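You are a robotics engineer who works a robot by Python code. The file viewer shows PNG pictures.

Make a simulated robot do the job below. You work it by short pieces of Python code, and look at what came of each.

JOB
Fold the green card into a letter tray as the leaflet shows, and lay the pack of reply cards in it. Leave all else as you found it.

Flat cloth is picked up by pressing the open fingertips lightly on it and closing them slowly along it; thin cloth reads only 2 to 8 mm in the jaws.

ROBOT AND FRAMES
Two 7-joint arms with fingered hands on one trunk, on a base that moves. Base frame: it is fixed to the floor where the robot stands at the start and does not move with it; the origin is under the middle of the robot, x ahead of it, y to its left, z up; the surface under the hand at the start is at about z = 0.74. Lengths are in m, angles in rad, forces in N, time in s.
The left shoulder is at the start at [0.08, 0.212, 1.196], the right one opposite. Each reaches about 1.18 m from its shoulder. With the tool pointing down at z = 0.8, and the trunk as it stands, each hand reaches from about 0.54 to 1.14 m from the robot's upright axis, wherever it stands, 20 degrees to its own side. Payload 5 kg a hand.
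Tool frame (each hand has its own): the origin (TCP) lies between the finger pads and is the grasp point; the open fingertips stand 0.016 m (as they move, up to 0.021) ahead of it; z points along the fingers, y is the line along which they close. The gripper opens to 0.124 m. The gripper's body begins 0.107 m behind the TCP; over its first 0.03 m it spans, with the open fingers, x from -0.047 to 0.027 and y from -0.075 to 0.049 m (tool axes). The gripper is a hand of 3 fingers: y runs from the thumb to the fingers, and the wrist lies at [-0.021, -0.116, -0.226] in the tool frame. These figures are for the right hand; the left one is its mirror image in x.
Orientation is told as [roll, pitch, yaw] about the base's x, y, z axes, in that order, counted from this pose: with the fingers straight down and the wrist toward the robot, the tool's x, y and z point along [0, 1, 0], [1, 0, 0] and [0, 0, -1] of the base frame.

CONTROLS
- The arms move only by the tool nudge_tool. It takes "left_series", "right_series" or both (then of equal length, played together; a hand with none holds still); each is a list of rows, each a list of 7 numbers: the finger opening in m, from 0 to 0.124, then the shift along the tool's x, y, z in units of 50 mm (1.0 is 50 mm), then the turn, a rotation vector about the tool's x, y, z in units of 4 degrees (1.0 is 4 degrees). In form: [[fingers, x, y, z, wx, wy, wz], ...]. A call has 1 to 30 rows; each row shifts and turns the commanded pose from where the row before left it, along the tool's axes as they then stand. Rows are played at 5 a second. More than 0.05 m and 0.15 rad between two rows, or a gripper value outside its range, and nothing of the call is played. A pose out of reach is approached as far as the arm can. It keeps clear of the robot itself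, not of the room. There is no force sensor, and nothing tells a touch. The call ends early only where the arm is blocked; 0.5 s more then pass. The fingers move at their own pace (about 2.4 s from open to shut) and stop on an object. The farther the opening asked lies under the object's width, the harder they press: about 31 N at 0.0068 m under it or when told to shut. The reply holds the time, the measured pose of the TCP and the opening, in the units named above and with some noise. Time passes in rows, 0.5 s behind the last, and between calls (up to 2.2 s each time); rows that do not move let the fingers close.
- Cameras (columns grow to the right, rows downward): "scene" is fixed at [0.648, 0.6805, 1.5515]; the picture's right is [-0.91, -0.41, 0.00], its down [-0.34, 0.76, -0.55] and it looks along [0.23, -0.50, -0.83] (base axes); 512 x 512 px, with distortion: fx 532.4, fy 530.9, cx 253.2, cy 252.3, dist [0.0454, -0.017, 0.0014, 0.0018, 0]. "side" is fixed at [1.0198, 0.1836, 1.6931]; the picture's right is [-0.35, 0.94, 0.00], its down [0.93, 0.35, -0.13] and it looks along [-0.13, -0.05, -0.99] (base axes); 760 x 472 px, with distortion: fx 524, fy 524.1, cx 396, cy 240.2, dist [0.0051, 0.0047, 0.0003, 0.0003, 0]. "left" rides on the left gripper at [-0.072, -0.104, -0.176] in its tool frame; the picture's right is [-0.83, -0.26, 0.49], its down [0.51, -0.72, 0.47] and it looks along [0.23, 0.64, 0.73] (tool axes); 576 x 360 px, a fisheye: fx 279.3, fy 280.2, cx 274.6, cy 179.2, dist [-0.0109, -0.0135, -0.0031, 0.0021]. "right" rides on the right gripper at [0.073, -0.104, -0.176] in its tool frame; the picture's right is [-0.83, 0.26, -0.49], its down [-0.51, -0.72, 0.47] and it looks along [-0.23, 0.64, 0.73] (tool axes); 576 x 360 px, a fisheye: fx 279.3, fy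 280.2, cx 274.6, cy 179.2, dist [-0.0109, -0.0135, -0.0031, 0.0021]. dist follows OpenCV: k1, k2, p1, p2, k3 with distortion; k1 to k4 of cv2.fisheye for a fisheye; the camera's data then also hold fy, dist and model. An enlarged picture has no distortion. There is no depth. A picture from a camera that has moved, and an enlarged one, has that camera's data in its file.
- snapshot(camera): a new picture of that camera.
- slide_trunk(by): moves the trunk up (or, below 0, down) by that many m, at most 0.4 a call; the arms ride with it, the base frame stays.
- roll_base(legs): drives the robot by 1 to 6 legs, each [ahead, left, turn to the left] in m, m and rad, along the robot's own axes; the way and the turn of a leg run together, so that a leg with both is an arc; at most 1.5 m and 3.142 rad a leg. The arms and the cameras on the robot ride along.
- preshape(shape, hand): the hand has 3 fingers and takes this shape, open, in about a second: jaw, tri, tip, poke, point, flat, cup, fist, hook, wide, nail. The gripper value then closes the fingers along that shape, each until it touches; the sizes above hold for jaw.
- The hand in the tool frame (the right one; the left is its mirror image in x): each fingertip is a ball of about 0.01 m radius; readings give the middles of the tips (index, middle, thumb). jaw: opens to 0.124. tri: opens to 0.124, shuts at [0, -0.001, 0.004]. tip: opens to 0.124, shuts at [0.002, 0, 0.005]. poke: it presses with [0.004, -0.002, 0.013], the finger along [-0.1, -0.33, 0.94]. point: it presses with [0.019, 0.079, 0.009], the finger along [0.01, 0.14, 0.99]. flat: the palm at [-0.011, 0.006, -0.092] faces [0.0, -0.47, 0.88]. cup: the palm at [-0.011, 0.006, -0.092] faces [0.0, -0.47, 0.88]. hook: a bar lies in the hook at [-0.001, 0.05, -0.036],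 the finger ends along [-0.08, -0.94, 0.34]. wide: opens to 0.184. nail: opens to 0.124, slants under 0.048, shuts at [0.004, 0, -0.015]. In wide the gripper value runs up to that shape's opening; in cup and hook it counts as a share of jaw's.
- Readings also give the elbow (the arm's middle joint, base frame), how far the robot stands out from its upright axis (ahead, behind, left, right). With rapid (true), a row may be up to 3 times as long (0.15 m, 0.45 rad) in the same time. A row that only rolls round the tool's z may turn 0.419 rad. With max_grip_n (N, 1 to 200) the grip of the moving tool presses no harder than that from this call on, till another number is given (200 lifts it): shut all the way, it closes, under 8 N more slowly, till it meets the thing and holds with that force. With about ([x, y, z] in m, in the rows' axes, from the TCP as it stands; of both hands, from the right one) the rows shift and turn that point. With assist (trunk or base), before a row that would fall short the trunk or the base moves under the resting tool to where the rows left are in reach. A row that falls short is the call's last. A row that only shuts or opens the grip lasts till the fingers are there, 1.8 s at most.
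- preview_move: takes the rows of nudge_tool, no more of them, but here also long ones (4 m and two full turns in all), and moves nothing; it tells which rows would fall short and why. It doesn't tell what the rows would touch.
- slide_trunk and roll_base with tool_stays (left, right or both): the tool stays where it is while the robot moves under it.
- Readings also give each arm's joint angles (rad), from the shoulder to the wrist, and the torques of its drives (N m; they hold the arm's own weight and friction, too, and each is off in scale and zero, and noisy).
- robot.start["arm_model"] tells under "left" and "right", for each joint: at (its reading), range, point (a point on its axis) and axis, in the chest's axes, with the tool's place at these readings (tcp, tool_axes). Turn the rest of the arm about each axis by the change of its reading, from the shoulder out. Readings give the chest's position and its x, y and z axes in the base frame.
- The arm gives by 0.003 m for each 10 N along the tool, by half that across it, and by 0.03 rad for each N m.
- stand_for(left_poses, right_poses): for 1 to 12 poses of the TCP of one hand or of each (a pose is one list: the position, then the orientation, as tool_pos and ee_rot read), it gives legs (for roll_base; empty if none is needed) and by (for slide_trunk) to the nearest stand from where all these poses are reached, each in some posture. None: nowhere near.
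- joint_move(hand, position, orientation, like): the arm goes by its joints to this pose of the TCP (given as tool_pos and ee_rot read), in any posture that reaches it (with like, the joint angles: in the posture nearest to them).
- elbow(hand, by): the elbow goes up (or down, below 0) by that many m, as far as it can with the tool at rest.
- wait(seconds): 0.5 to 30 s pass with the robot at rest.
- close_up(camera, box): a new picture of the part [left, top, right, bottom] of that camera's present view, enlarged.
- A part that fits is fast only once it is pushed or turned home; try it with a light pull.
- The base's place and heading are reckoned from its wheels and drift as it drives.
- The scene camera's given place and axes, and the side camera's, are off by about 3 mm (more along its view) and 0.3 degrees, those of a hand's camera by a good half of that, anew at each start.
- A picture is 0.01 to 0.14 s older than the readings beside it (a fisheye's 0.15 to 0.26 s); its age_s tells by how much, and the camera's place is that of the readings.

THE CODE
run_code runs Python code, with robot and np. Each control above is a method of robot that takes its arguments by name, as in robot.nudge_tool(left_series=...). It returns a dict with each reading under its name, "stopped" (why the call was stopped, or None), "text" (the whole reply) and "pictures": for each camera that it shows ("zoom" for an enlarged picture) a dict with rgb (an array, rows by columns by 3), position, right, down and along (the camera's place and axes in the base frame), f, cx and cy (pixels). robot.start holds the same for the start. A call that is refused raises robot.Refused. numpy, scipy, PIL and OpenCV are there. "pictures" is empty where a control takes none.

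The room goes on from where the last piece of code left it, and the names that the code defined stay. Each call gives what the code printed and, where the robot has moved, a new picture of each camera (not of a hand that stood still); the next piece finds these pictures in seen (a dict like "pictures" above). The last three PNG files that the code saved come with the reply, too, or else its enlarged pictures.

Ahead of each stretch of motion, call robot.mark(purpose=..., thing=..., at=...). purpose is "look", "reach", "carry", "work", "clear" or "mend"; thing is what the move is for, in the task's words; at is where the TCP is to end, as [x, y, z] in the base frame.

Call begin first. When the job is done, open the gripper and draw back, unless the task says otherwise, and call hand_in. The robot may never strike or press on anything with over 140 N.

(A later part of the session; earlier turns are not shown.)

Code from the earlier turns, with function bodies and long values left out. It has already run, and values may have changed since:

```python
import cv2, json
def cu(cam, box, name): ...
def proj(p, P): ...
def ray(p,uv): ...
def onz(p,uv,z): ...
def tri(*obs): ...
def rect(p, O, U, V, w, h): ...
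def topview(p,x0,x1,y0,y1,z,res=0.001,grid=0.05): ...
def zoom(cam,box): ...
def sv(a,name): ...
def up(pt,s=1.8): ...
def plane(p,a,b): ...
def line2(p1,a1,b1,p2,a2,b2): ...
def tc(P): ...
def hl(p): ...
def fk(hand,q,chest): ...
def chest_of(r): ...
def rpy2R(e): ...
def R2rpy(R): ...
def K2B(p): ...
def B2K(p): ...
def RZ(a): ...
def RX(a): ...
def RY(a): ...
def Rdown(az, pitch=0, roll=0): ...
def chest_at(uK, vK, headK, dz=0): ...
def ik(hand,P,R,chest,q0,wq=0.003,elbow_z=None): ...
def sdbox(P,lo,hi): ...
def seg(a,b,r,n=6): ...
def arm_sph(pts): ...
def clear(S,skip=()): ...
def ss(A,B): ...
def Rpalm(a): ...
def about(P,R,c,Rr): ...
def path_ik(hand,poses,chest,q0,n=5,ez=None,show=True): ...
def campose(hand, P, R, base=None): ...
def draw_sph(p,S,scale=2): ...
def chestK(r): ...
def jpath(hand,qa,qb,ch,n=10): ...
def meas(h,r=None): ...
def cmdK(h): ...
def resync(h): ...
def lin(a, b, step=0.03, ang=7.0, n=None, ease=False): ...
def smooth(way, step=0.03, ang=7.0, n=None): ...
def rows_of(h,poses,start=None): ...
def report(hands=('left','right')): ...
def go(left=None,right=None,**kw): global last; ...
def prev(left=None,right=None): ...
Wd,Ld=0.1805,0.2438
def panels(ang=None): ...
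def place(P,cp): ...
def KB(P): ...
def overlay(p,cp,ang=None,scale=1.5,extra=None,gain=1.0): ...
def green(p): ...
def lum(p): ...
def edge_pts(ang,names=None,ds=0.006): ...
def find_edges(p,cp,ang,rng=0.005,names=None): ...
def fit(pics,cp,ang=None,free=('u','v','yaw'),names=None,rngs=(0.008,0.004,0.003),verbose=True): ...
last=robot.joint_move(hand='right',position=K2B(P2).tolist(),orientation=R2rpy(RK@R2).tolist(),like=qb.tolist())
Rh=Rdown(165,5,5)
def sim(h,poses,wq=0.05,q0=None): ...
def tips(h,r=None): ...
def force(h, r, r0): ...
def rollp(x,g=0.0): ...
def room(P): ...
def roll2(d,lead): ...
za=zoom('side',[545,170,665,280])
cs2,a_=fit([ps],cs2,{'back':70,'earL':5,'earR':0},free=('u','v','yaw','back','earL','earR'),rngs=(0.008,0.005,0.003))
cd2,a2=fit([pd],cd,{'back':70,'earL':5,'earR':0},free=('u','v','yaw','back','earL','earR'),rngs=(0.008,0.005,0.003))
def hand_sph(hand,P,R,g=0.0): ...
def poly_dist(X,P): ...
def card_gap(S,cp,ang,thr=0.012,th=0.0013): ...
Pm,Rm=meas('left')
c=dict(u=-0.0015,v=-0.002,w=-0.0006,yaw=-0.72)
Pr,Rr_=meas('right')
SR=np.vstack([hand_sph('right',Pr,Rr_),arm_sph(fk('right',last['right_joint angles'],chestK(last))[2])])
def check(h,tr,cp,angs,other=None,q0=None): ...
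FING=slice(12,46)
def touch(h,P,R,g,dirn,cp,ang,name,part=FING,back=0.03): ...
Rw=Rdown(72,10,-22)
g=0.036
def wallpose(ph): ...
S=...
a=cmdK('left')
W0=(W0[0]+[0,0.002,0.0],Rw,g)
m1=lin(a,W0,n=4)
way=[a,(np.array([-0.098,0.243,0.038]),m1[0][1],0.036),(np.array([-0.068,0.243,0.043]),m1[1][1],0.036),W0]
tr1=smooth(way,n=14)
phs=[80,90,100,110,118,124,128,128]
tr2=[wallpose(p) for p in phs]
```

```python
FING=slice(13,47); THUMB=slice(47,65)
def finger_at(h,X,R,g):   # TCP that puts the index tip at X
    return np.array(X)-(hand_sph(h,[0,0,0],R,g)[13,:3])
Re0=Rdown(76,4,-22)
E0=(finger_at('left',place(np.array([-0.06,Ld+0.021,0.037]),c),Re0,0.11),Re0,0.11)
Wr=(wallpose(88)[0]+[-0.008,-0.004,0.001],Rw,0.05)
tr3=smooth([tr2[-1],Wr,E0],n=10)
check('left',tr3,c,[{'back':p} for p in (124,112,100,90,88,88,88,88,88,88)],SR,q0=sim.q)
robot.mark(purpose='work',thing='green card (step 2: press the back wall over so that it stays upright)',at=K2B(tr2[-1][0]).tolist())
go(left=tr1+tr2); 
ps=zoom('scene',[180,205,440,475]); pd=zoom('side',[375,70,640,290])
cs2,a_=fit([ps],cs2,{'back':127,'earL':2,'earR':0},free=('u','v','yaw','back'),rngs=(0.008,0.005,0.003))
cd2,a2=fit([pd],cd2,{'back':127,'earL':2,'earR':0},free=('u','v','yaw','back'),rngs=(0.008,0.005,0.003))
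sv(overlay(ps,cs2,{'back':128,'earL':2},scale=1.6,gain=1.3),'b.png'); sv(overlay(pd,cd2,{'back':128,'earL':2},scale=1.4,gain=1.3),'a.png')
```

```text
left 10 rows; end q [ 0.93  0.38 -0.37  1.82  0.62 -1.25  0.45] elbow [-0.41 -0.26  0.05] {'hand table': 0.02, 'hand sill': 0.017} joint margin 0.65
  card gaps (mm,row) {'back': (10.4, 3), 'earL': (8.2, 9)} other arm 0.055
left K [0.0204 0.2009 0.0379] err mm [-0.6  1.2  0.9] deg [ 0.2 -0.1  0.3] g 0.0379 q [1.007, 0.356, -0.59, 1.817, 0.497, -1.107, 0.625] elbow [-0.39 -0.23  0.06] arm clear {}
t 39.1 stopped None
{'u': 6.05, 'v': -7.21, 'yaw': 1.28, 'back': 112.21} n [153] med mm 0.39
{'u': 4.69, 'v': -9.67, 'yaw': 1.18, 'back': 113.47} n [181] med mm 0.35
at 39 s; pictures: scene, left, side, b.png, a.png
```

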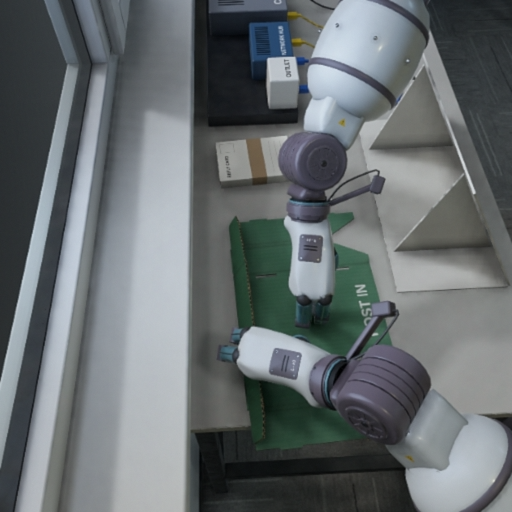

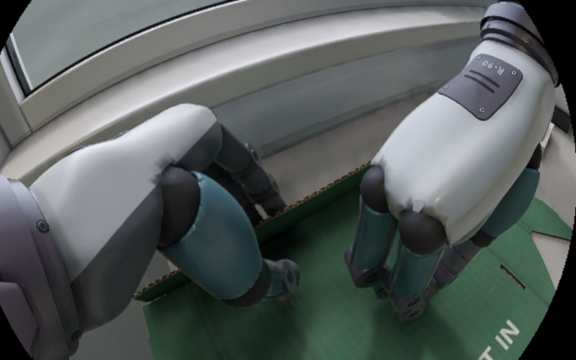

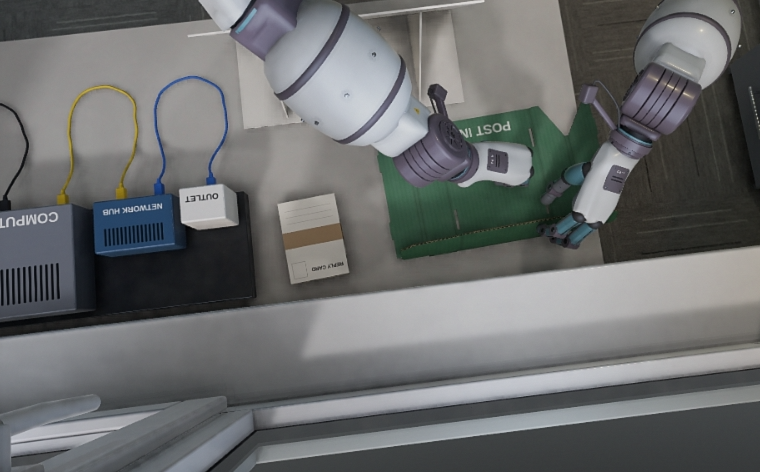

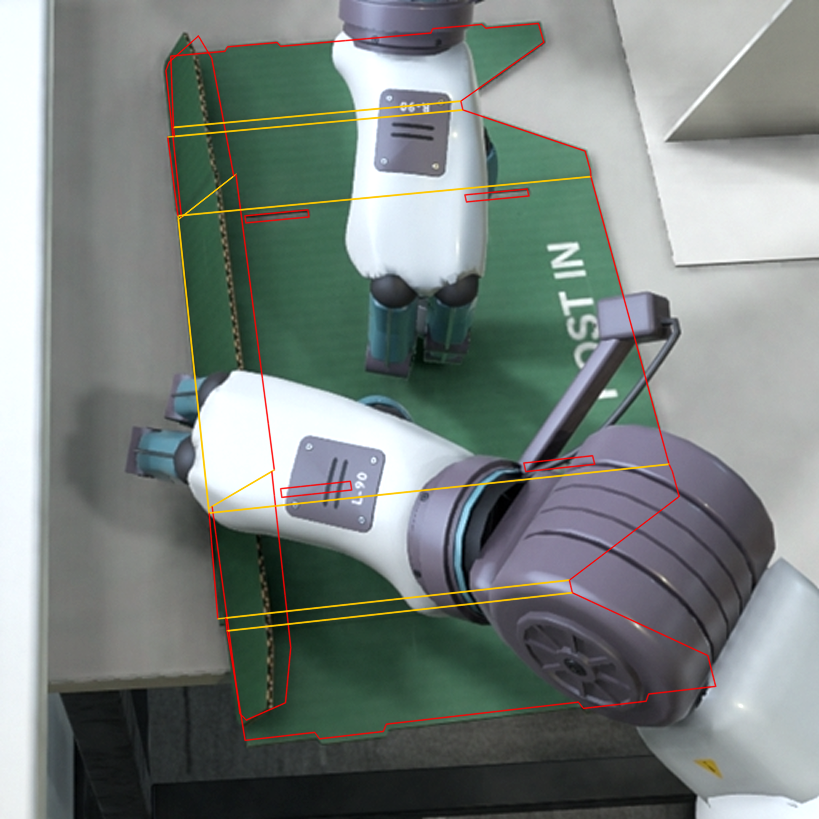

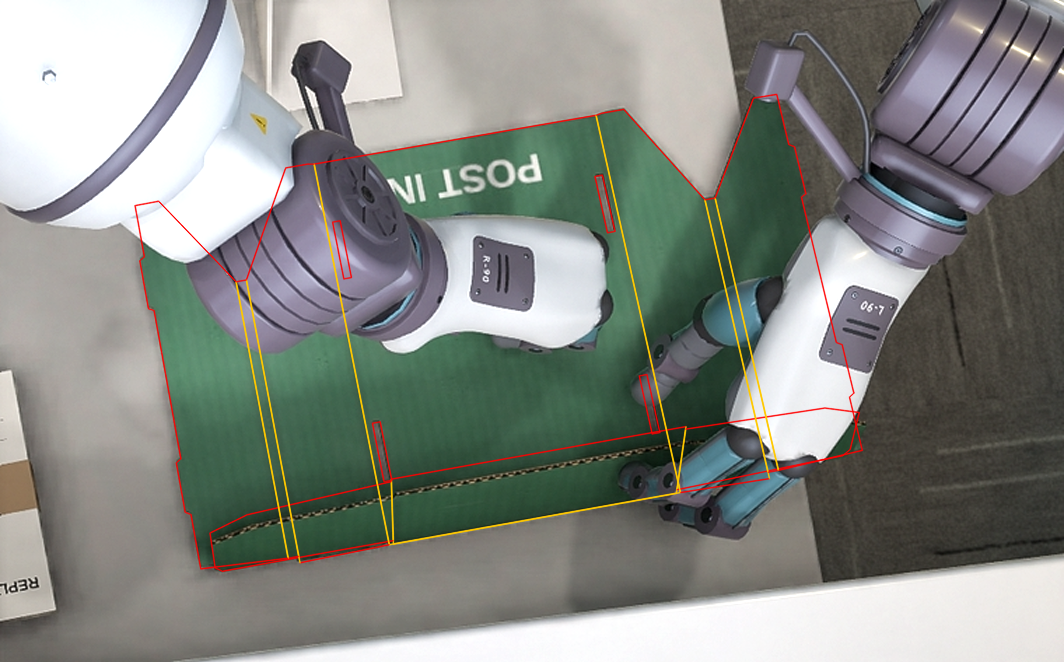

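```python
def side2hand(cd_): return dict(u=cd_['u']-0.0014,v=cd_['v']-0.0003,w=-0.0006,yaw=cd_['yaw']-0.13)
c=side2hand(cd2)
Pm,Rm=meas('left'); print('model gap now',card_gap(hand_sph('left',Pm,Rm,0.036),c,{'back':113.3}),tips('left'))
Rw2=Rdown(70,10,-16)
def wallpose2(ph,r=0.046):
    e=np.array([0,np.cos(np.radians(ph)),np.sin(np.radians(ph))]); n=np.array([0,np.sin(np.radians(ph)),-np.cos(np.radians(ph))])
    X=place(np.array([0.04,Ld,0])+r*e+0.0115*n,c); dn=-RZ(c['yaw'])@n
    return (touch('left',finger_at('left',X,Rw2,g),Rw2,g,dn,c,{'back':ph},'back',back=0.012),Rw2,g)
a=cmdK('left')
tr=lin(a,wallpose2(110),n=4)+[wallpose2(p) for p in (116,122,127,131,132,132)]
check('left',tr,c,[{'back':p} for p in (113,112,111,110,116,122,127,131,132,132)],SR)
Ph=np.array([0.089,0.107,0.0088])
trR=lin(cmdK('right'),(Ph,Rh,0.0),n=2)
go(left=tr,right=trR)
def look(guess,free,show=True,rngs=(0.008,0.005,0.003),names=None):
    global ps,pd,cs2,cd2
    ps=zoom('scene',[180,195,450,475]); pd=zoom('side',[365,60,640,290])
    cs2,a1=fit([ps],cs2,guess,free=('u','v','yaw')+free,rngs=rngs,names=names)
    cd2,a2=fit([pd],cd2,guess,free=('u','v','yaw')+free,rngs=rngs,names=names)
    if show: sv(overlay(ps,cs2,a1,scale=1.6,gain=1.3),'b.png'); sv(overlay(pd,cd2,a2,scale=1.4,gain=1.3),'a.png')
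    return a1,a2
look({'back':128,'earL':2},('back',))
```

```text
model gap now {'back': -3.1, 'earL': 6.5} [[0.0363 0.226  0.0409]
 [0.015  0.2318 0.0316]
 [0.0153 0.1736 0.0292]]
left 10 rows; end q [ 1.03  0.37 -0.64  1.85  0.45 -1.17  0.6 ] elbow [-0.39 -0.22  0.07] {'hand table': 0.023, 'hand sill': 0.046} joint margin 0.66
  card gaps (mm,row) {'back': (-3.1, 0), 'earL': (7.7, 0)} other arm 0.042
left K [0.0234 0.1909 0.0391] err mm [1.7 2.3 0.6] deg [ 0.1 -0.   0.3] g 0.0385 q [1.03, 0.363, -0.635, 1.847, 0.445, -1.164, 0.599] elbow [-0.39 -0.22  0.07] arm clear {}
right K [0.0888 0.106  0.0152] err mm [-0.2 -1.   6.4] deg [-0.1 -0.1  0.1] g 0.0001 q [2.227, 0.735, -2.258, 1.719, -0.674, 0.445, 2.042] elbow [ 0.49 -0.14  0.48] arm clear {'leaflet': 0.042}
t 41.2 stopped None
{'u': 5.07, 'v': -7.42, 'yaw': 1.35, 'back': 122.83} n [154] med mm 0.84
{'u': 4.59, 'v': -9.55, 'yaw': 1.14, 'back': 124.07} n [176] med mm 0.33
at 41 s; pictures: scene, left, side, b.png, a.png
```

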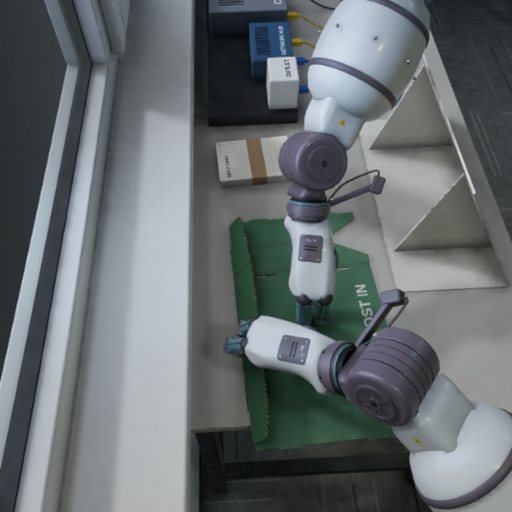

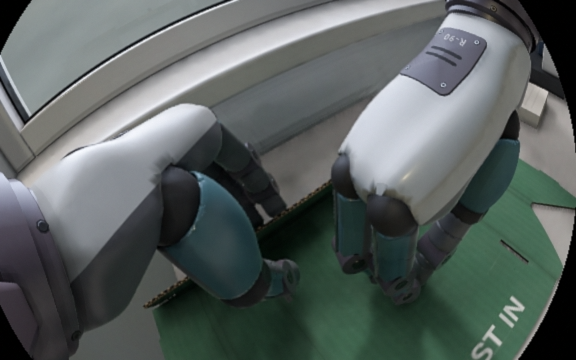

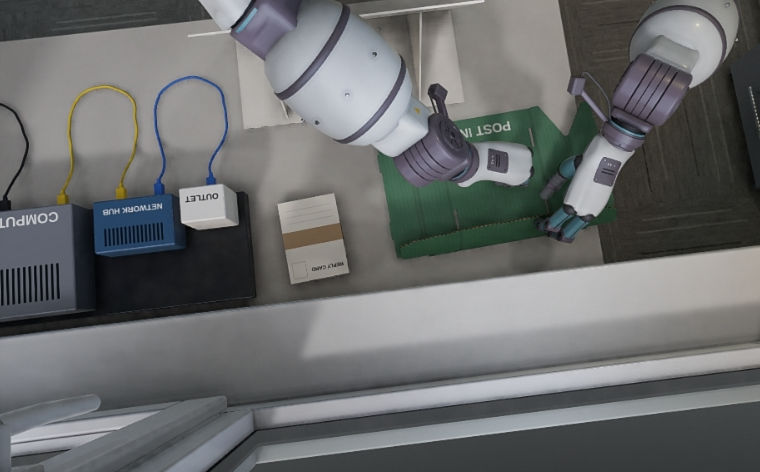

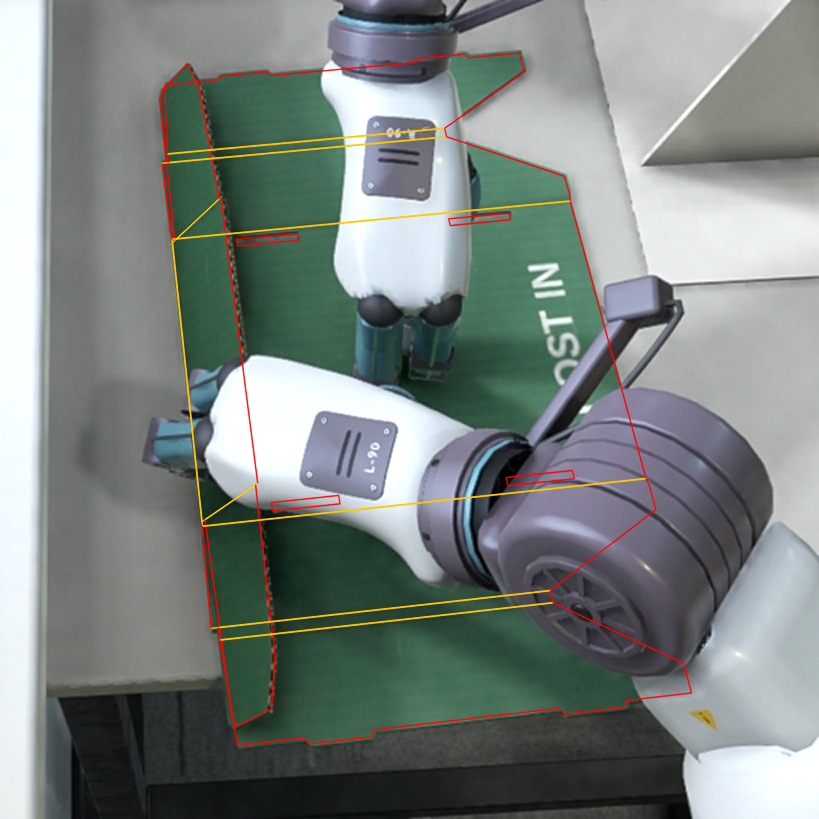

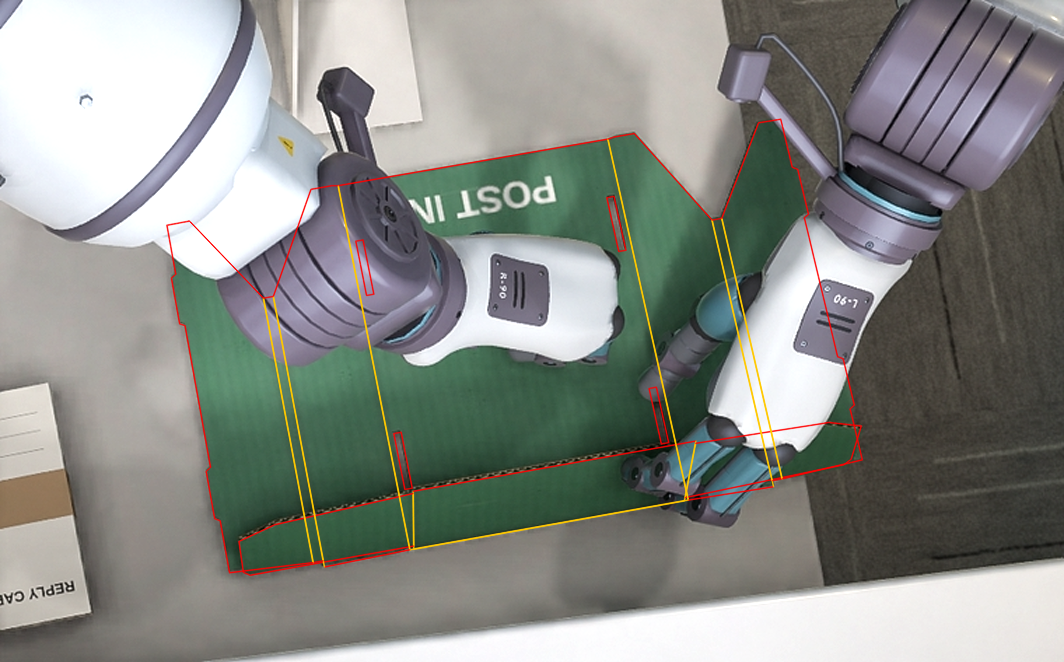

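```python
tr=[wallpose2(p) for p in (135,138,138,138)]
Re0=Rdown(76,4,-22)
E0=(finger_at('left',place(np.array([-0.06,Ld+0.022,0.037]),c),Re0,0.11),Re0,0.11)
Wr=(wallpose2(84)[0]+[-0.012,0.0,-0.002],Rw2,0.05)
tr3=smooth([tr[-1],Wr,E0],n=12)
check('left',tr3,c,[{'back':p} for p in (124,112,100,90,88,88,88,88,88,88,88,88)],SR)
go(left=tr)
pd=zoom('side',[365,60,640,290]); fit([pd],cd2,{'back':129,'earL':2},free=('u','v','yaw','back'))
robot.mark(purpose='reach',thing='green card (left ear)',at=K2B(E0[0]).tolist())
go(left=tr3)
look({'back':89,'earL':2},('back','earL'))
```

```text
left 12 rows; end q [ 0.98  0.51 -0.5   1.85  0.68 -1.17  0.58] elbow [-0.46 -0.25  0.08] {'hand table': 0.02, 'hand sill': 0.017} joint margin 0.67
  card gaps (mm,row) {'back': (4.4, 0), 'earL': (9.2, 11)} other arm 0.048
left K [0.0229 0.1869 0.037 ] err mm [1.1 2.6 1.1] deg [ 0.1 -0.   0.4] g 0.0376 q [1.023, 0.365, -0.635, 1.854, 0.44, -1.164, 0.602] elbow [-0.39 -0.23  0.07] arm clear {}
t 42.1 stopped None
{'u': 4.74, 'v': -9.72, 'yaw': 1.22, 'back': 120.97} n [159] med mm 0.41
left K [-0.0845  0.1964  0.0295] err mm [ 0.6  2.2 -3.6] deg [ 0.  -0.1 -0. ] g 0.1127 q [0.983, 0.503, -0.503, 1.838, 0.675, -1.164, 0.576] elbow [-0.46 -0.25  0.08] arm clear {}
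t 45.6 stopped None
{'u': 5.97, 'v': -7.5, 'yaw': 1.13, 'back': 136.24, 'earL': 6.7} n [133] med mm 0.28
{'u': 4.73, 'v': -10.01, 'yaw': 1.21, 'back': 73.96, 'earL': 8.43} n [132] med mm 0.27
at 46 s; pictures: scene, left, side, b.png, a.png
```

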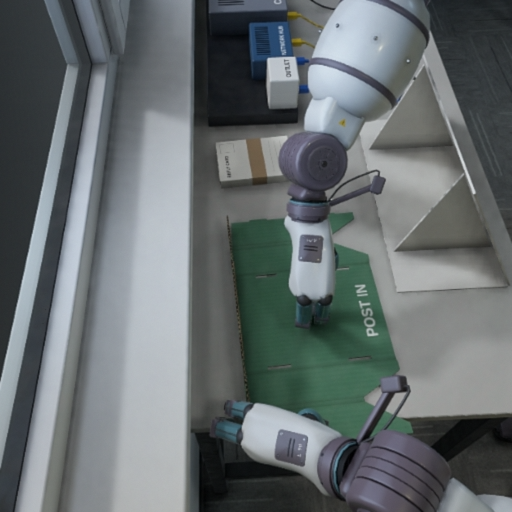

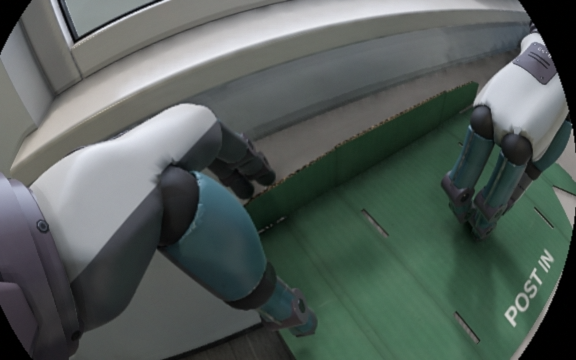

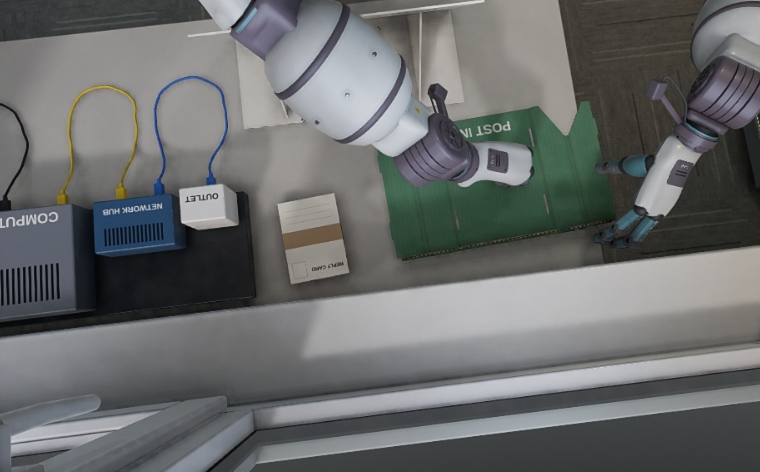

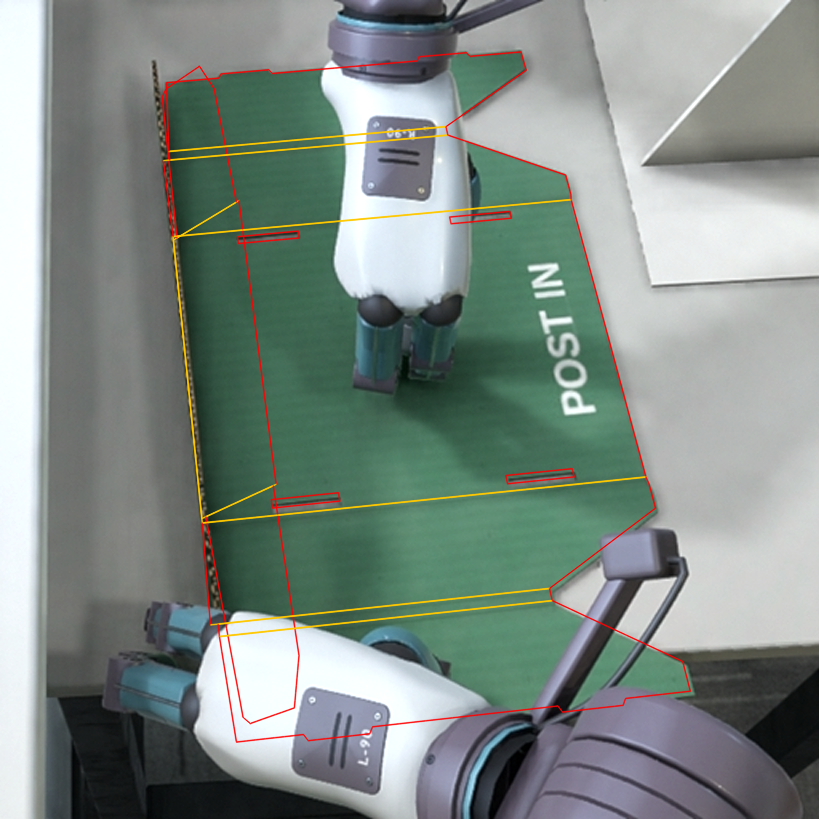

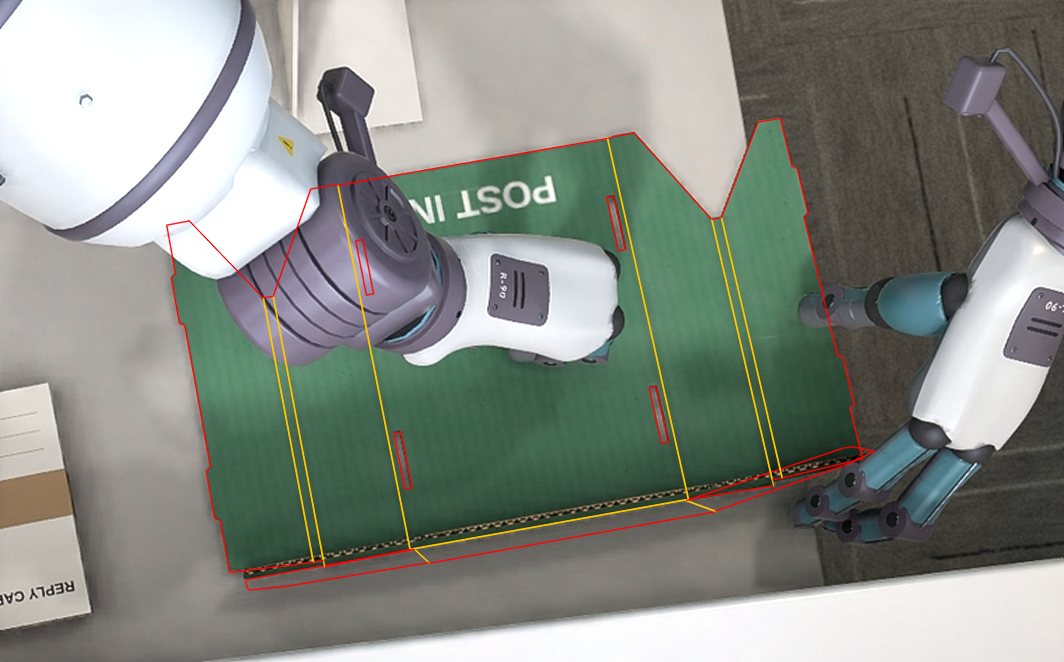

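```python
c=side2hand(cd2)
pl=zoom('left',[240,60,500,320]); cl,al=fit([pl],c,{'back':90,'earL':2},free=('u','v','yaw','back','earL'))
sv(overlay(pd,cd2,{'back':90,'earL':2},scale=1.4,gain=1.3),'a.png'); sv(overlay(pl,cl,al,scale=1.6,gain=1.3),'b.png')
def earpose(s,h,e,R,g,r=0.07,hgt=0.034,part=FING,back=90):
    sg=-1 if s=='L' else 1; u0=0.0025 if s=='L' else Wd-0.0025; er=np.radians(e)
    d=np.array([sg*np.cos(er),-np.sin(er),0]); n=np.array([sg*np.sin(er),np.cos(er),0])
    X=place(np.array([u0,Ld,hgt])+r*d+0.0115*n,c)
    return (touch(h,finger_at(h,X,R,g),R,g,-RZ(c['yaw'])@n,c,{'back':back,'ear'+s:e},'ear'+s,part=part,back=0.025),R,g)
es=[3,12,24,38,52,66,80,94,106,117,126,132,134]
tr=[earpose('L','left',e,Rdown(76-14*min(1,e/100),3,-20),0.12,r=0.062,hgt=0.036) for e in es]
Ss=check('left',tr,c,[{'back':90,'earL':e} for e in es],SR)
for e,(P,R,g_),S in zip(es,tr,Ss): print(e,np.round(P,3),card_gap(S,c,{'back':90,'earL':e}),card_gap(hand_sph('left',P,R,g_)[THUMB],c,{'back':90,'earL':e},thr=0.03),round(ss(S,SR),3))
```

```text
{'u': 0.73, 'v': -6.56, 'yaw': 0.68, 'back': 98.68, 'earL': 2.33} n [67] med mm 0.18
left 13 rows; end q [ 0.99  0.47 -0.61  1.93  0.74 -1.22  0.47] elbow [-0.44 -0.24  0.08] {'hand table': 0.019} joint margin 0.53
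  card gaps (mm,row) {'earL': (0.0, 0)} other arm 0.039
3 [-0.087  0.176  0.033] {'earL': 0.0} {'inL': 15.6} 0.144
12 [-0.089  0.166  0.033] {'earL': -0.0} {'inL': 15.6} 0.141
24 [-0.089  0.154  0.033] {'earL': -0.0} {'inL': 15.6} 0.132
38 [-0.085  0.141  0.033] {'earL': -0.0} {'inL': 15.6} 0.12
52 [-0.078  0.129  0.033] {'earL': 0.0} {'inL': 15.6} 0.106
66 [-0.069  0.121  0.033] {'earL': -0.0} {'inL': 15.6} 0.092
80 [-0.057  0.115  0.033] {'earL': -0.0} {'outL': 30.0, 'spL': 25.3, 'inL': 15.6} 0.077
94 [-0.044  0.113  0.033] {'earL': -0.0} {'outL': 22.7, 'spL': 19.3, 'inL': 15.6} 0.062
106 [-0.033  0.113  0.033] {'earL': 0.0} {'outL': 17.8, 'spL': 16.1, 'inL': 15.6} 0.052
117 [-0.023  0.115  0.033] {'earL': 0.0} {'outL': 15.6, 'spL': 15.7, 'inL': 16.5} 0.045
126 [-0.014  0.117  0.033] {'earL': 0.0} {'outL': 15.6, 'spL': 16.9, 'inL': 19.5} 0.041
132 [-0.009  0.12   0.033] {'earL': 0.0} {'outL': 15.6, 'spL': 19.0, 'inL': 22.5} 0.039
134 [-0.007  0.121  0.033] {'earL': 0.0} {'outL': 15.6, 'spL': 19.9, 'inL': 23.6} 0.039
at 46 s; pictures: a.png, b.png
```

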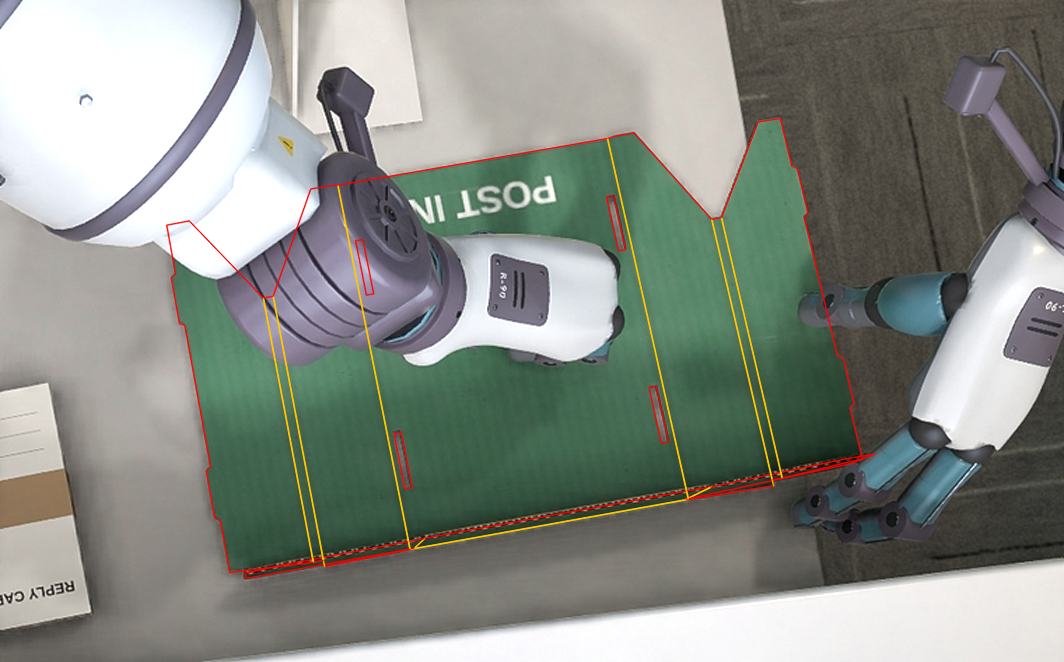

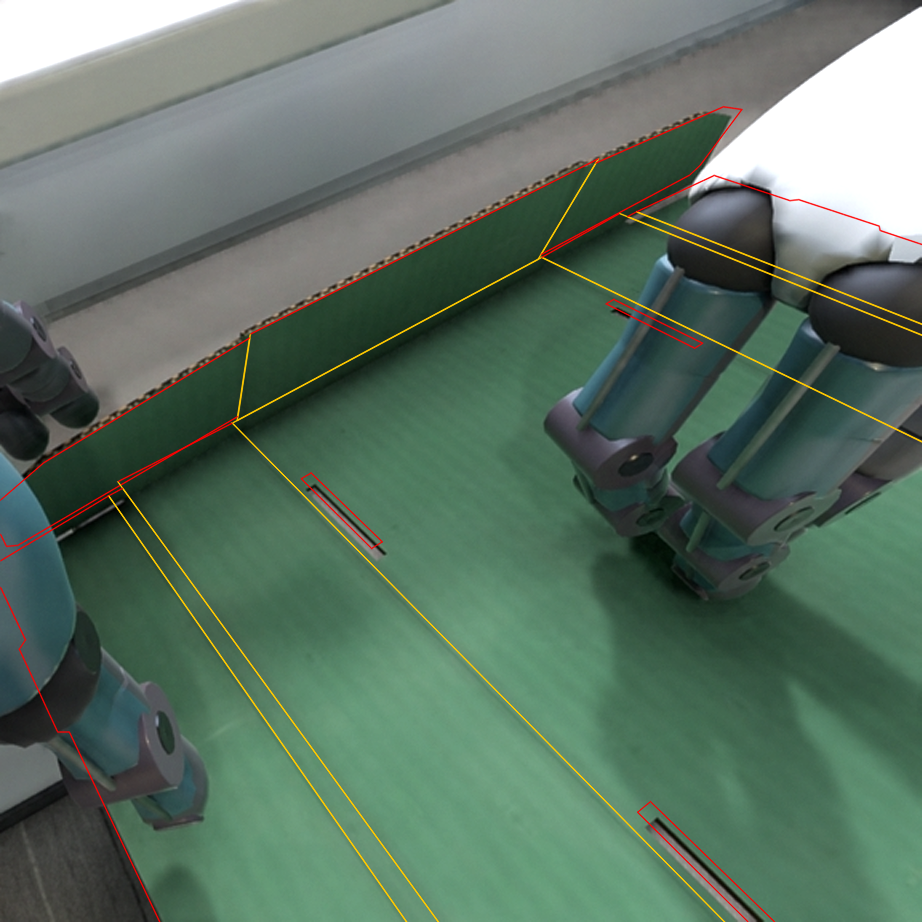

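```python
es=[3,12,24,38,52,66,80,94,106,116,123,127,128]
tr=[earpose('L','left',e,Rdown(76-14*min(1,e/100),3,-20),0.12,r=0.062,hgt=0.036) for e in es]
tr=lin(cmdK('left'),tr[0],n=2)+tr[1:]
robot.mark(purpose='work',thing='green card (step 3: fold the left ear in)',at=K2B(tr[-1][0]).tolist())
go(left=tr)
ps=zoom('scene',[180,195,450,475]); pd=zoom('side',[365,60,640,290]); pl=zoom('left',[200,60,480,340])
an={'back':91,'earL':125}
cd2,_=fit([pd],cd2,an,names=['base','inL','outL','inR','outR']); c=side2hand(cd2)
sv(overlay(pd,cd2,an,scale=1.4,gain=1.3),'a.png'); sv(overlay(pl,c,an,scale=1.6,gain=1.3),'b.png')
```

```text
left K [-0.012   0.1192  0.0315] err mm [ 0.2  1.1 -1.7] deg [0.2 0.1 0.6] g 0.118 q [0.983, 0.478, -0.606, 1.939, 0.724, -1.22, 0.48] elbow [-0.44 -0.25  0.08] arm clear {}
t 48.9 stopped None
{'u': 3.36, 'v': -7.43, 'yaw': 0.25} n [120] med mm 0.3
at 49 s; pictures: scene, left, side, a.png, b.png
```

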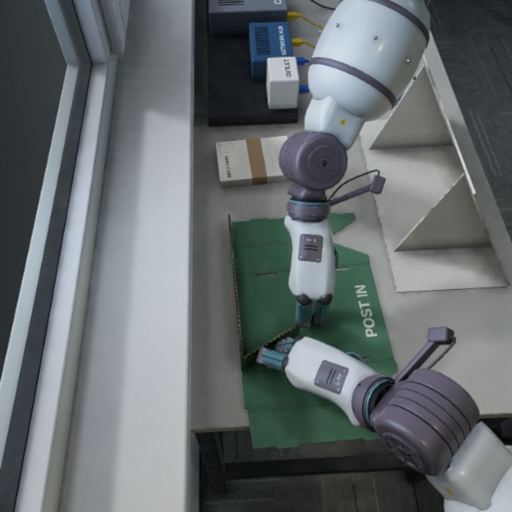

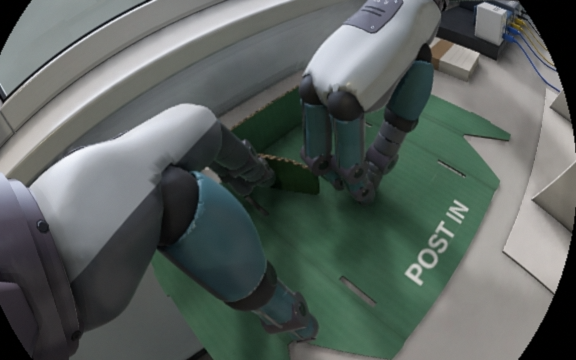

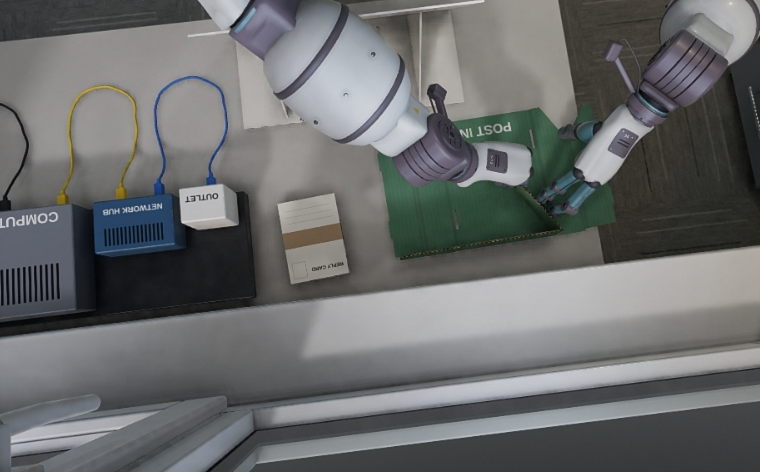

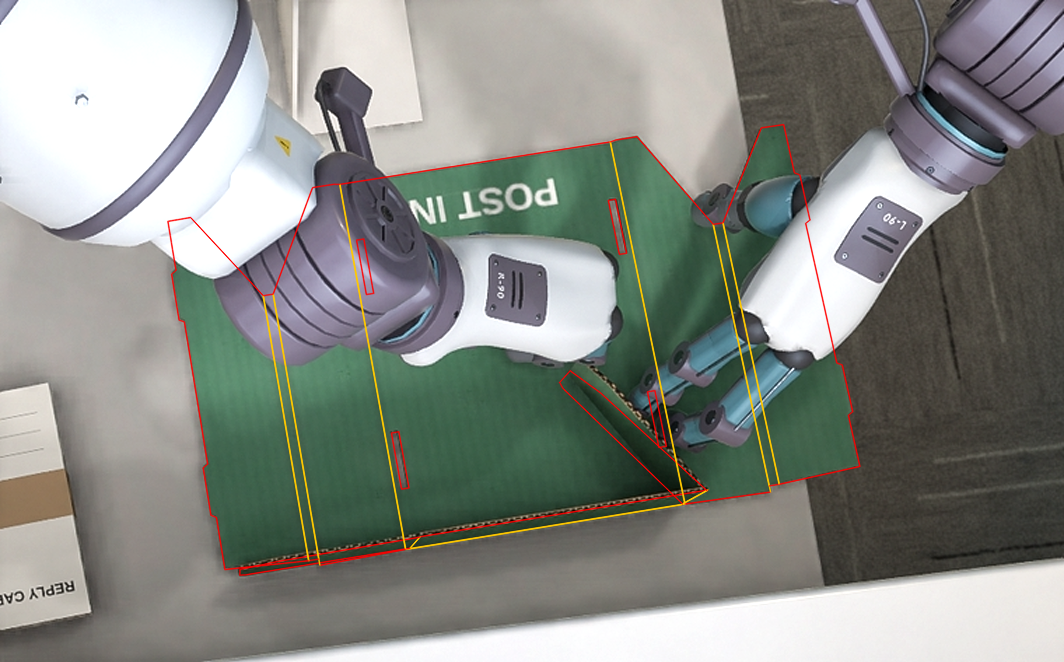

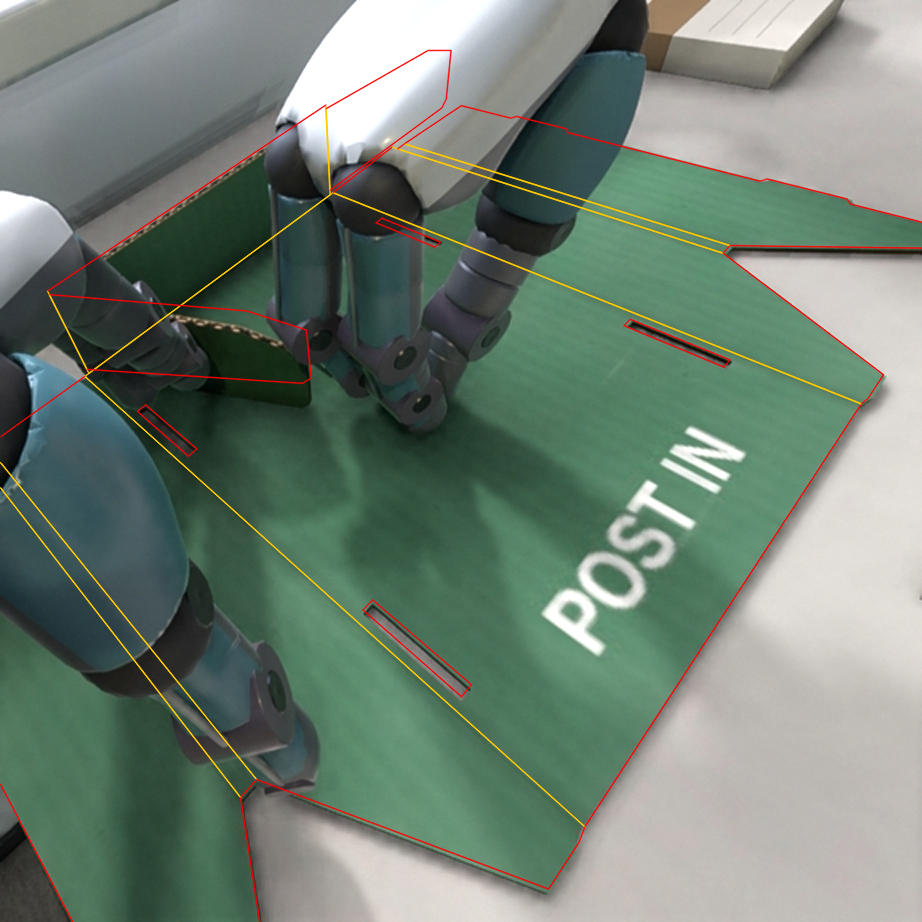

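```python
Pm,Rm=meas('left'); print('model gap at 119',card_gap(hand_sph('left',Pm,Rm,0.12),c,{'back':91,'earL':119}),c)
Rl=Rdown(62,3,-20)
trA=[earpose('L','left',e,Rl,0.12,r=0.062,hgt=0.036) for e in (131,134,134)]
def cK(p): return place(np.array(p,float),c)
Rg=RZ(c['yaw'])@Rdown(90,4,-12)
Pg=cK([0.082,Ld+0.0012,0.040])
wayL=[trA[-1],(trA[-1][0]+[-0.035,-0.008,0.012],Rl,0.11),(cK([-0.035,0.16,0.082]),Rdown(72,3,-18),0.085),(cK([0.04,Ld-0.008,0.088]),Rdown(86,4,-14),0.045),(Pg+[-0.006,0,0.03],Rg,0.03),(Pg,Rg,0.024)]
trL=smooth(wayL,n=20)
Rr0=Rdown(172,15,-12)
ALL=slice(13,65)
E0R=earpose('R','right',-3,Rr0,0.0,r=0.066,hgt=0.032,part=ALL)
a=cmdK('right')
wayR=[a,(a[0]+[0.012,0.004,0.045],Rh,0),(cK([0.17,0.19,0.09]),Rdown(168,10,-3),0),(E0R[0]+[-0.004,0.0,0.048],Rr0,0),E0R]
trR=smooth(wayR,n=17); trR+=trR[-1:]*3
an={'back':90,'earL':88}
SsR=check('right',trR,c,an); qR=sim.q
SsL=check('left',trL,c,[{'back':90,'earL':e} for e in (120,105,95)]+[an]*17,SsR); qL=sim.q
esR=[0,10,22,36,50,64,78,92,104,115,124,130,133]
trE=[earpose('R','right',e,Rdown(172,15+8*min(1,e/90),-12+20*min(1,e/80)),0.0,r=0.066+0.012*min(1,e/100),hgt=0.032-0.004*min(1,e/100),part=ALL) for e in esR]
check('right',trE,c,[{'back':90,'earL':88,'earR':e} for e in esR],SsL[-1],q0=qR)
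for e,t in zip(esR,trE): print(e,np.round(t[0],3))
```

```text
model gap at 119 {'earL': -6.5} {'u': np.float64(0.001961190580591964), 'v': np.float64(-0.007734662872668532), 'w': -0.0006, 'yaw': np.float64(0.11783092627836175)}
right 20 rows; end q [ 1.97  0.83 -1.88  1.21 -0.45  0.84  1.31] elbow [ 0.52 -0.18  0.4 ] {'arm leaflet': 0.015, 'hand table': 0.018, 'hand sill': 0.012} joint margin 0.30
  card gaps (mm,row) {'earR': (3.1, 16)} other arm 1.000
left 20 rows; end q [ 1.17  0.17 -0.74  1.66  0.16 -1.4   0.92] elbow [-0.29 -0.17  0.09] {'hand table': 0.022, 'hand sill': 0.014} joint margin 0.52
  card gaps (mm,row) {'earL': (1.3, 3), 'back': (9.4, 19)} other arm 0.052
right 13 rows; end q [ 1.93  0.83 -1.91  1.37 -0.33  0.88  1.53] elbow [ 0.52 -0.18  0.38] {'arm leaflet': -0.015, 'hand table': 0.012, 'hand sill': 0.023} joint margin 0.66
  card gaps (mm,row) {'earR': (0.0, 0), 'spR': (10.7, 6), 'inR': (10.9, 5), 'outR': (8.1, 8), 'base': (8.1, 10)} other arm 0.049
0 [0.258 0.259 0.035]
10 [0.261 0.247 0.034]
22 [0.261 0.232 0.033]
36 [0.258 0.215 0.031]
50 [0.25  0.198 0.03 ]
64 [0.237 0.184 0.029]
78 [0.222 0.173 0.027]
92 [0.204 0.166 0.027]
104 [0.191 0.163 0.026]
115 [0.18  0.163 0.026]
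124 [0.171 0.164 0.026]
130 [0.164 0.165 0.026]
133 [0.161 0.166 0.026]
at 49 s; pictures: none, as the robot has not moved
```

```python
ch=chestK(last); Pm,Rm=meas('right')
qup,_,_,pts=ik('right',Pm,Rm,ch,np.array(last['right_joint angles']),elbow_z=0.545); print(np.round(qup,2),pts[3])
def thumb_at(h,X,R,g): return np.array(X)-(hand_sph(h,[0,0,0],R,g)[47,:3])
for dz in (0,0.1):
  for az,pi,ro in ((180,20,0),(180,15,10),(165,15,5),(165,20,5),(150,20,10)):
    Rs=Rdown(az,pi,ro); P=thumb_at('right',cK([Wd+0.103,0.205,0.010]),Rs,0.04)
    ch2=(ch[0]+[0,0,dz],ch[1]); o=[]
    for ez in (0.40,0.44,0.48,0.52):
        q,e1,e2,pts=ik('right',P,Rs,ch2,qup,elbow_z=ez); o.append((round(pts[3][2],2),round(q[2],2),clear(arm_sph(pts)).get('leaflet')))
    print(dz,az,pi,ro,o,clear(hand_sph('right',P,Rs,0.04)))
Rr0=Rdown(170,8,-10)
E0R=earpose('R','right',-3,Rr0,0.0,r=0.066,hgt=0.032,part=ALL)
wayR=[a,(a[0]+[0.012,0.004,0.045],Rh,0),(cK([0.17,0.19,0.09]),Rdown(168,6,-3),0),(E0R[0]+[-0.004,0.0,0.048],Rr0,0),E0R]
trR=smooth(wayR,n=17); trR+=trR[-1:]*3
SsR=check('right',trR,c,an,SsL,q0=qup); qR=sim.q
trE=[earpose('R','right',e,Rdown(170,8+6*min(1,e/90),-10+20*min(1,e/60)),0.0,r=0.066+0.012*min(1,e/100),hgt=0.034,part=ALL) for e in esR]
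check('right',trE,c,[{'back':90,'earL':88,'earR':e} for e in esR],SsL[-1],q0=qR);
```

```text
[ 2.39  0.6  -2.54  1.72 -0.06  0.36  1.55] [ 0.4431 -0.1178  0.5407]
0 180 20 0 [(np.float64(0.4), np.float64(-2.01), 0.014), (np.float64(0.44), np.float64(-2.29), 0.048), (np.float64(0.47), np.float64(-2.54), None), (np.float64(0.47), np.float64(-2.54), None)] {'table': 0.002, 'sill': 0.03}
0 180 15 10 [(np.float64(0.4), np.float64(-2.04), 0.033), (np.float64(0.44), np.float64(-2.34), None), (np.float64(0.46), np.float64(-2.54), None), (np.float64(0.46), np.float64(-2.54), None)] {'table': 0.002, 'sill': 0.012}
0 165 15 5 [(np.float64(0.4), np.float64(-1.95), 0.006), (np.float64(0.44), np.float64(-2.21), 0.039), (np.float64(0.48), np.float64(-2.47), None), (np.float64(0.49), np.float64(-2.54), None)] {'table': 0.002, 'sill': 0.043}
0 165 20 5 [(np.float64(0.4), np.float64(-1.99), 0.001), (np.float64(0.44), np.float64(-2.26), 0.034), (np.float64(0.48), np.float64(-2.54), None), (np.float64(0.48), np.float64(-2.54), None)] {'table': 0.002, 'sill': 0.046}
0 150 20 10 [(np.float64(0.4), np.float64(-1.98), -0.012), (np.float64(0.44), np.float64(-2.24), 0.016), (np.float64(0.48), np.float64(-2.5), 0.046), (np.float64(0.48), np.float64(-2.54), 0.049)] {'table': 0.002, 'sill': 0.038}
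0.1 180 20 0 [(np.float64(0.4), np.float64(-1.68), 0.007), (np.float64(0.44), np.float64(-2.01), 0.044), (np.float64(0.48), np.float64(-2.36), None), (np.float64(0.5), np.float64(-2.54), None)] {'table': 0.002, 'sill': 0.03}
0.1 180 15 10 [(np.float64(0.4), np.float64(-1.72), 0.029), (np.float64(0.44), np.float64(-2.08), None), (np.float64(0.48), np.float64(-2.5), None), (np.float64(0.48), np.float64(-2.54), None)] {'table': 0.002, 'sill': 0.012}
0.1 165 15 5 [(np.float64(0.4), np.float64(-1.62), -0.001), (np.float64(0.44), np.float64(-1.91), 0.034), (np.float64(0.48), np.float64(-2.22), None), (np.float64(0.52), np.float64(-2.54), None)] {'table': 0.002, 'sill': 0.043}
0.1 165 20 5 [(np.float64(0.4), np.float64(-1.66), -0.005), (np.float64(0.44), np.float64(-1.97), 0.03), (np.float64(0.48), np.float64(-2.29), None), (np.float64(0.51), np.float64(-2.54), None)] {'table': 0.002, 'sill': 0.046}
0.1 150 20 10 [(np.float64(0.4), np.float64(-1.64), -0.018), (np.float64(0.44), np.float64(-1.94), 0.012), (np.float64(0.48), np.float64(-2.24), 0.043), (np.float64(0.52), np.float64(-2.54), None)] {'table': 0.002, 'sill': 0.038}
right 20 rows; end q [ 2.24  0.72 -2.34  1.26 -0.17  0.7   1.26] elbow [ 0.49 -0.14  0.48] {'hand table': 0.018, 'hand sill': 0.012} joint margin 0.03
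  card gaps (mm,row) {'earR': (3.0, 16)} other arm 0.052
right 13 rows; end q [ 2.24  0.7  -2.37  1.41 -0.06  0.79  1.46] elbow [ 0.48 -0.14  0.48] {'hand table': 0.021, 'hand sill': 0.02} joint margin 0.18
  card gaps (mm,row) {'earR': (0.0, 0)} other arm 0.047
at 49 s; pictures: none, as the robot has not moved
```

```python
trA=[earpose('L','left',e,Rl,0.12,r=0.062,hgt=0.036) for e in (131,133,133)]
L1=(cK([-0.045,0.135,0.07]),Rdown(70,3,-18),0.09)
trB=smooth([trA[-1],(trA[-1][0]+[-0.035,-0.008,0.010],Rl,0.115),L1],n=7)
check('left',trB,c,[{'back':90,'earL':e} for e in (122,110,98,90,88,88,88)],SR)
go(left=trA+trB)
robot.mark(purpose='reach',thing='green card (right ear; elbow over the leaflet)',at=K2B(E0R[0]).tolist())
last=robot.elbow(hand='right',by=0.055); report()
pd=zoom('side',[365,60,640,290]); pl=zoom('left',[200,60,480,340])
an={'back':90,'earL':88}
cd2,_=fit([pd],cd2,an,names=['base','inL','outL','inR','outR']); c=side2hand(cd2)
sv(overlay(pd,cd2,an,scale=1.4,gain=1.3),'a.png'); sv(overlay(pl,c,an,scale=1.6,gain=1.3),'b.png')
```

```text
left 7 rows; end q [ 1.    0.5  -0.56  2.02  0.65 -1.32  0.61] elbow [-0.46 -0.24  0.08] {'hand table': 0.021} joint margin 0.50
  card gaps (mm,row) {'earL': (-3.4, 3)} other arm 0.045
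left K [-0.0435  0.1294  0.0673] err mm [-0.2  2.2 -2.1] deg [-0.2 -0.   0.3] g 0.0892 q [0.995, 0.501, -0.562, 2.012, 0.646, -1.318, 0.609] elbow [-0.46 -0.24  0.08] arm clear {}
t 51.5 stopped None
left K [-0.0425  0.1297  0.0671] err mm [ 0.8  2.6 -2.3] deg [-0.1 -0.   0.2] g 0.0907 q [1.0, 0.506, -0.569, 2.011, 0.648, -1.312, 0.614] elbow [-0.46 -0.24  0.09] arm clear {}
right K [0.0883 0.1083 0.0147] err mm [-0.7  1.3  5.9] deg [0.2 0.1 0.1] g 0.0001 q [2.37, 0.616, -2.501, 1.721, -0.161, 0.37, 1.63] elbow [ 0.45 -0.12  0.53] arm clear {}
t 52.8 stopped None
{'u': 2.72, 'v': -6.53, 'yaw': 0.06} n [131] med mm 0.22
at 53 s; pictures: scene, left, side, a.png, b.png
```

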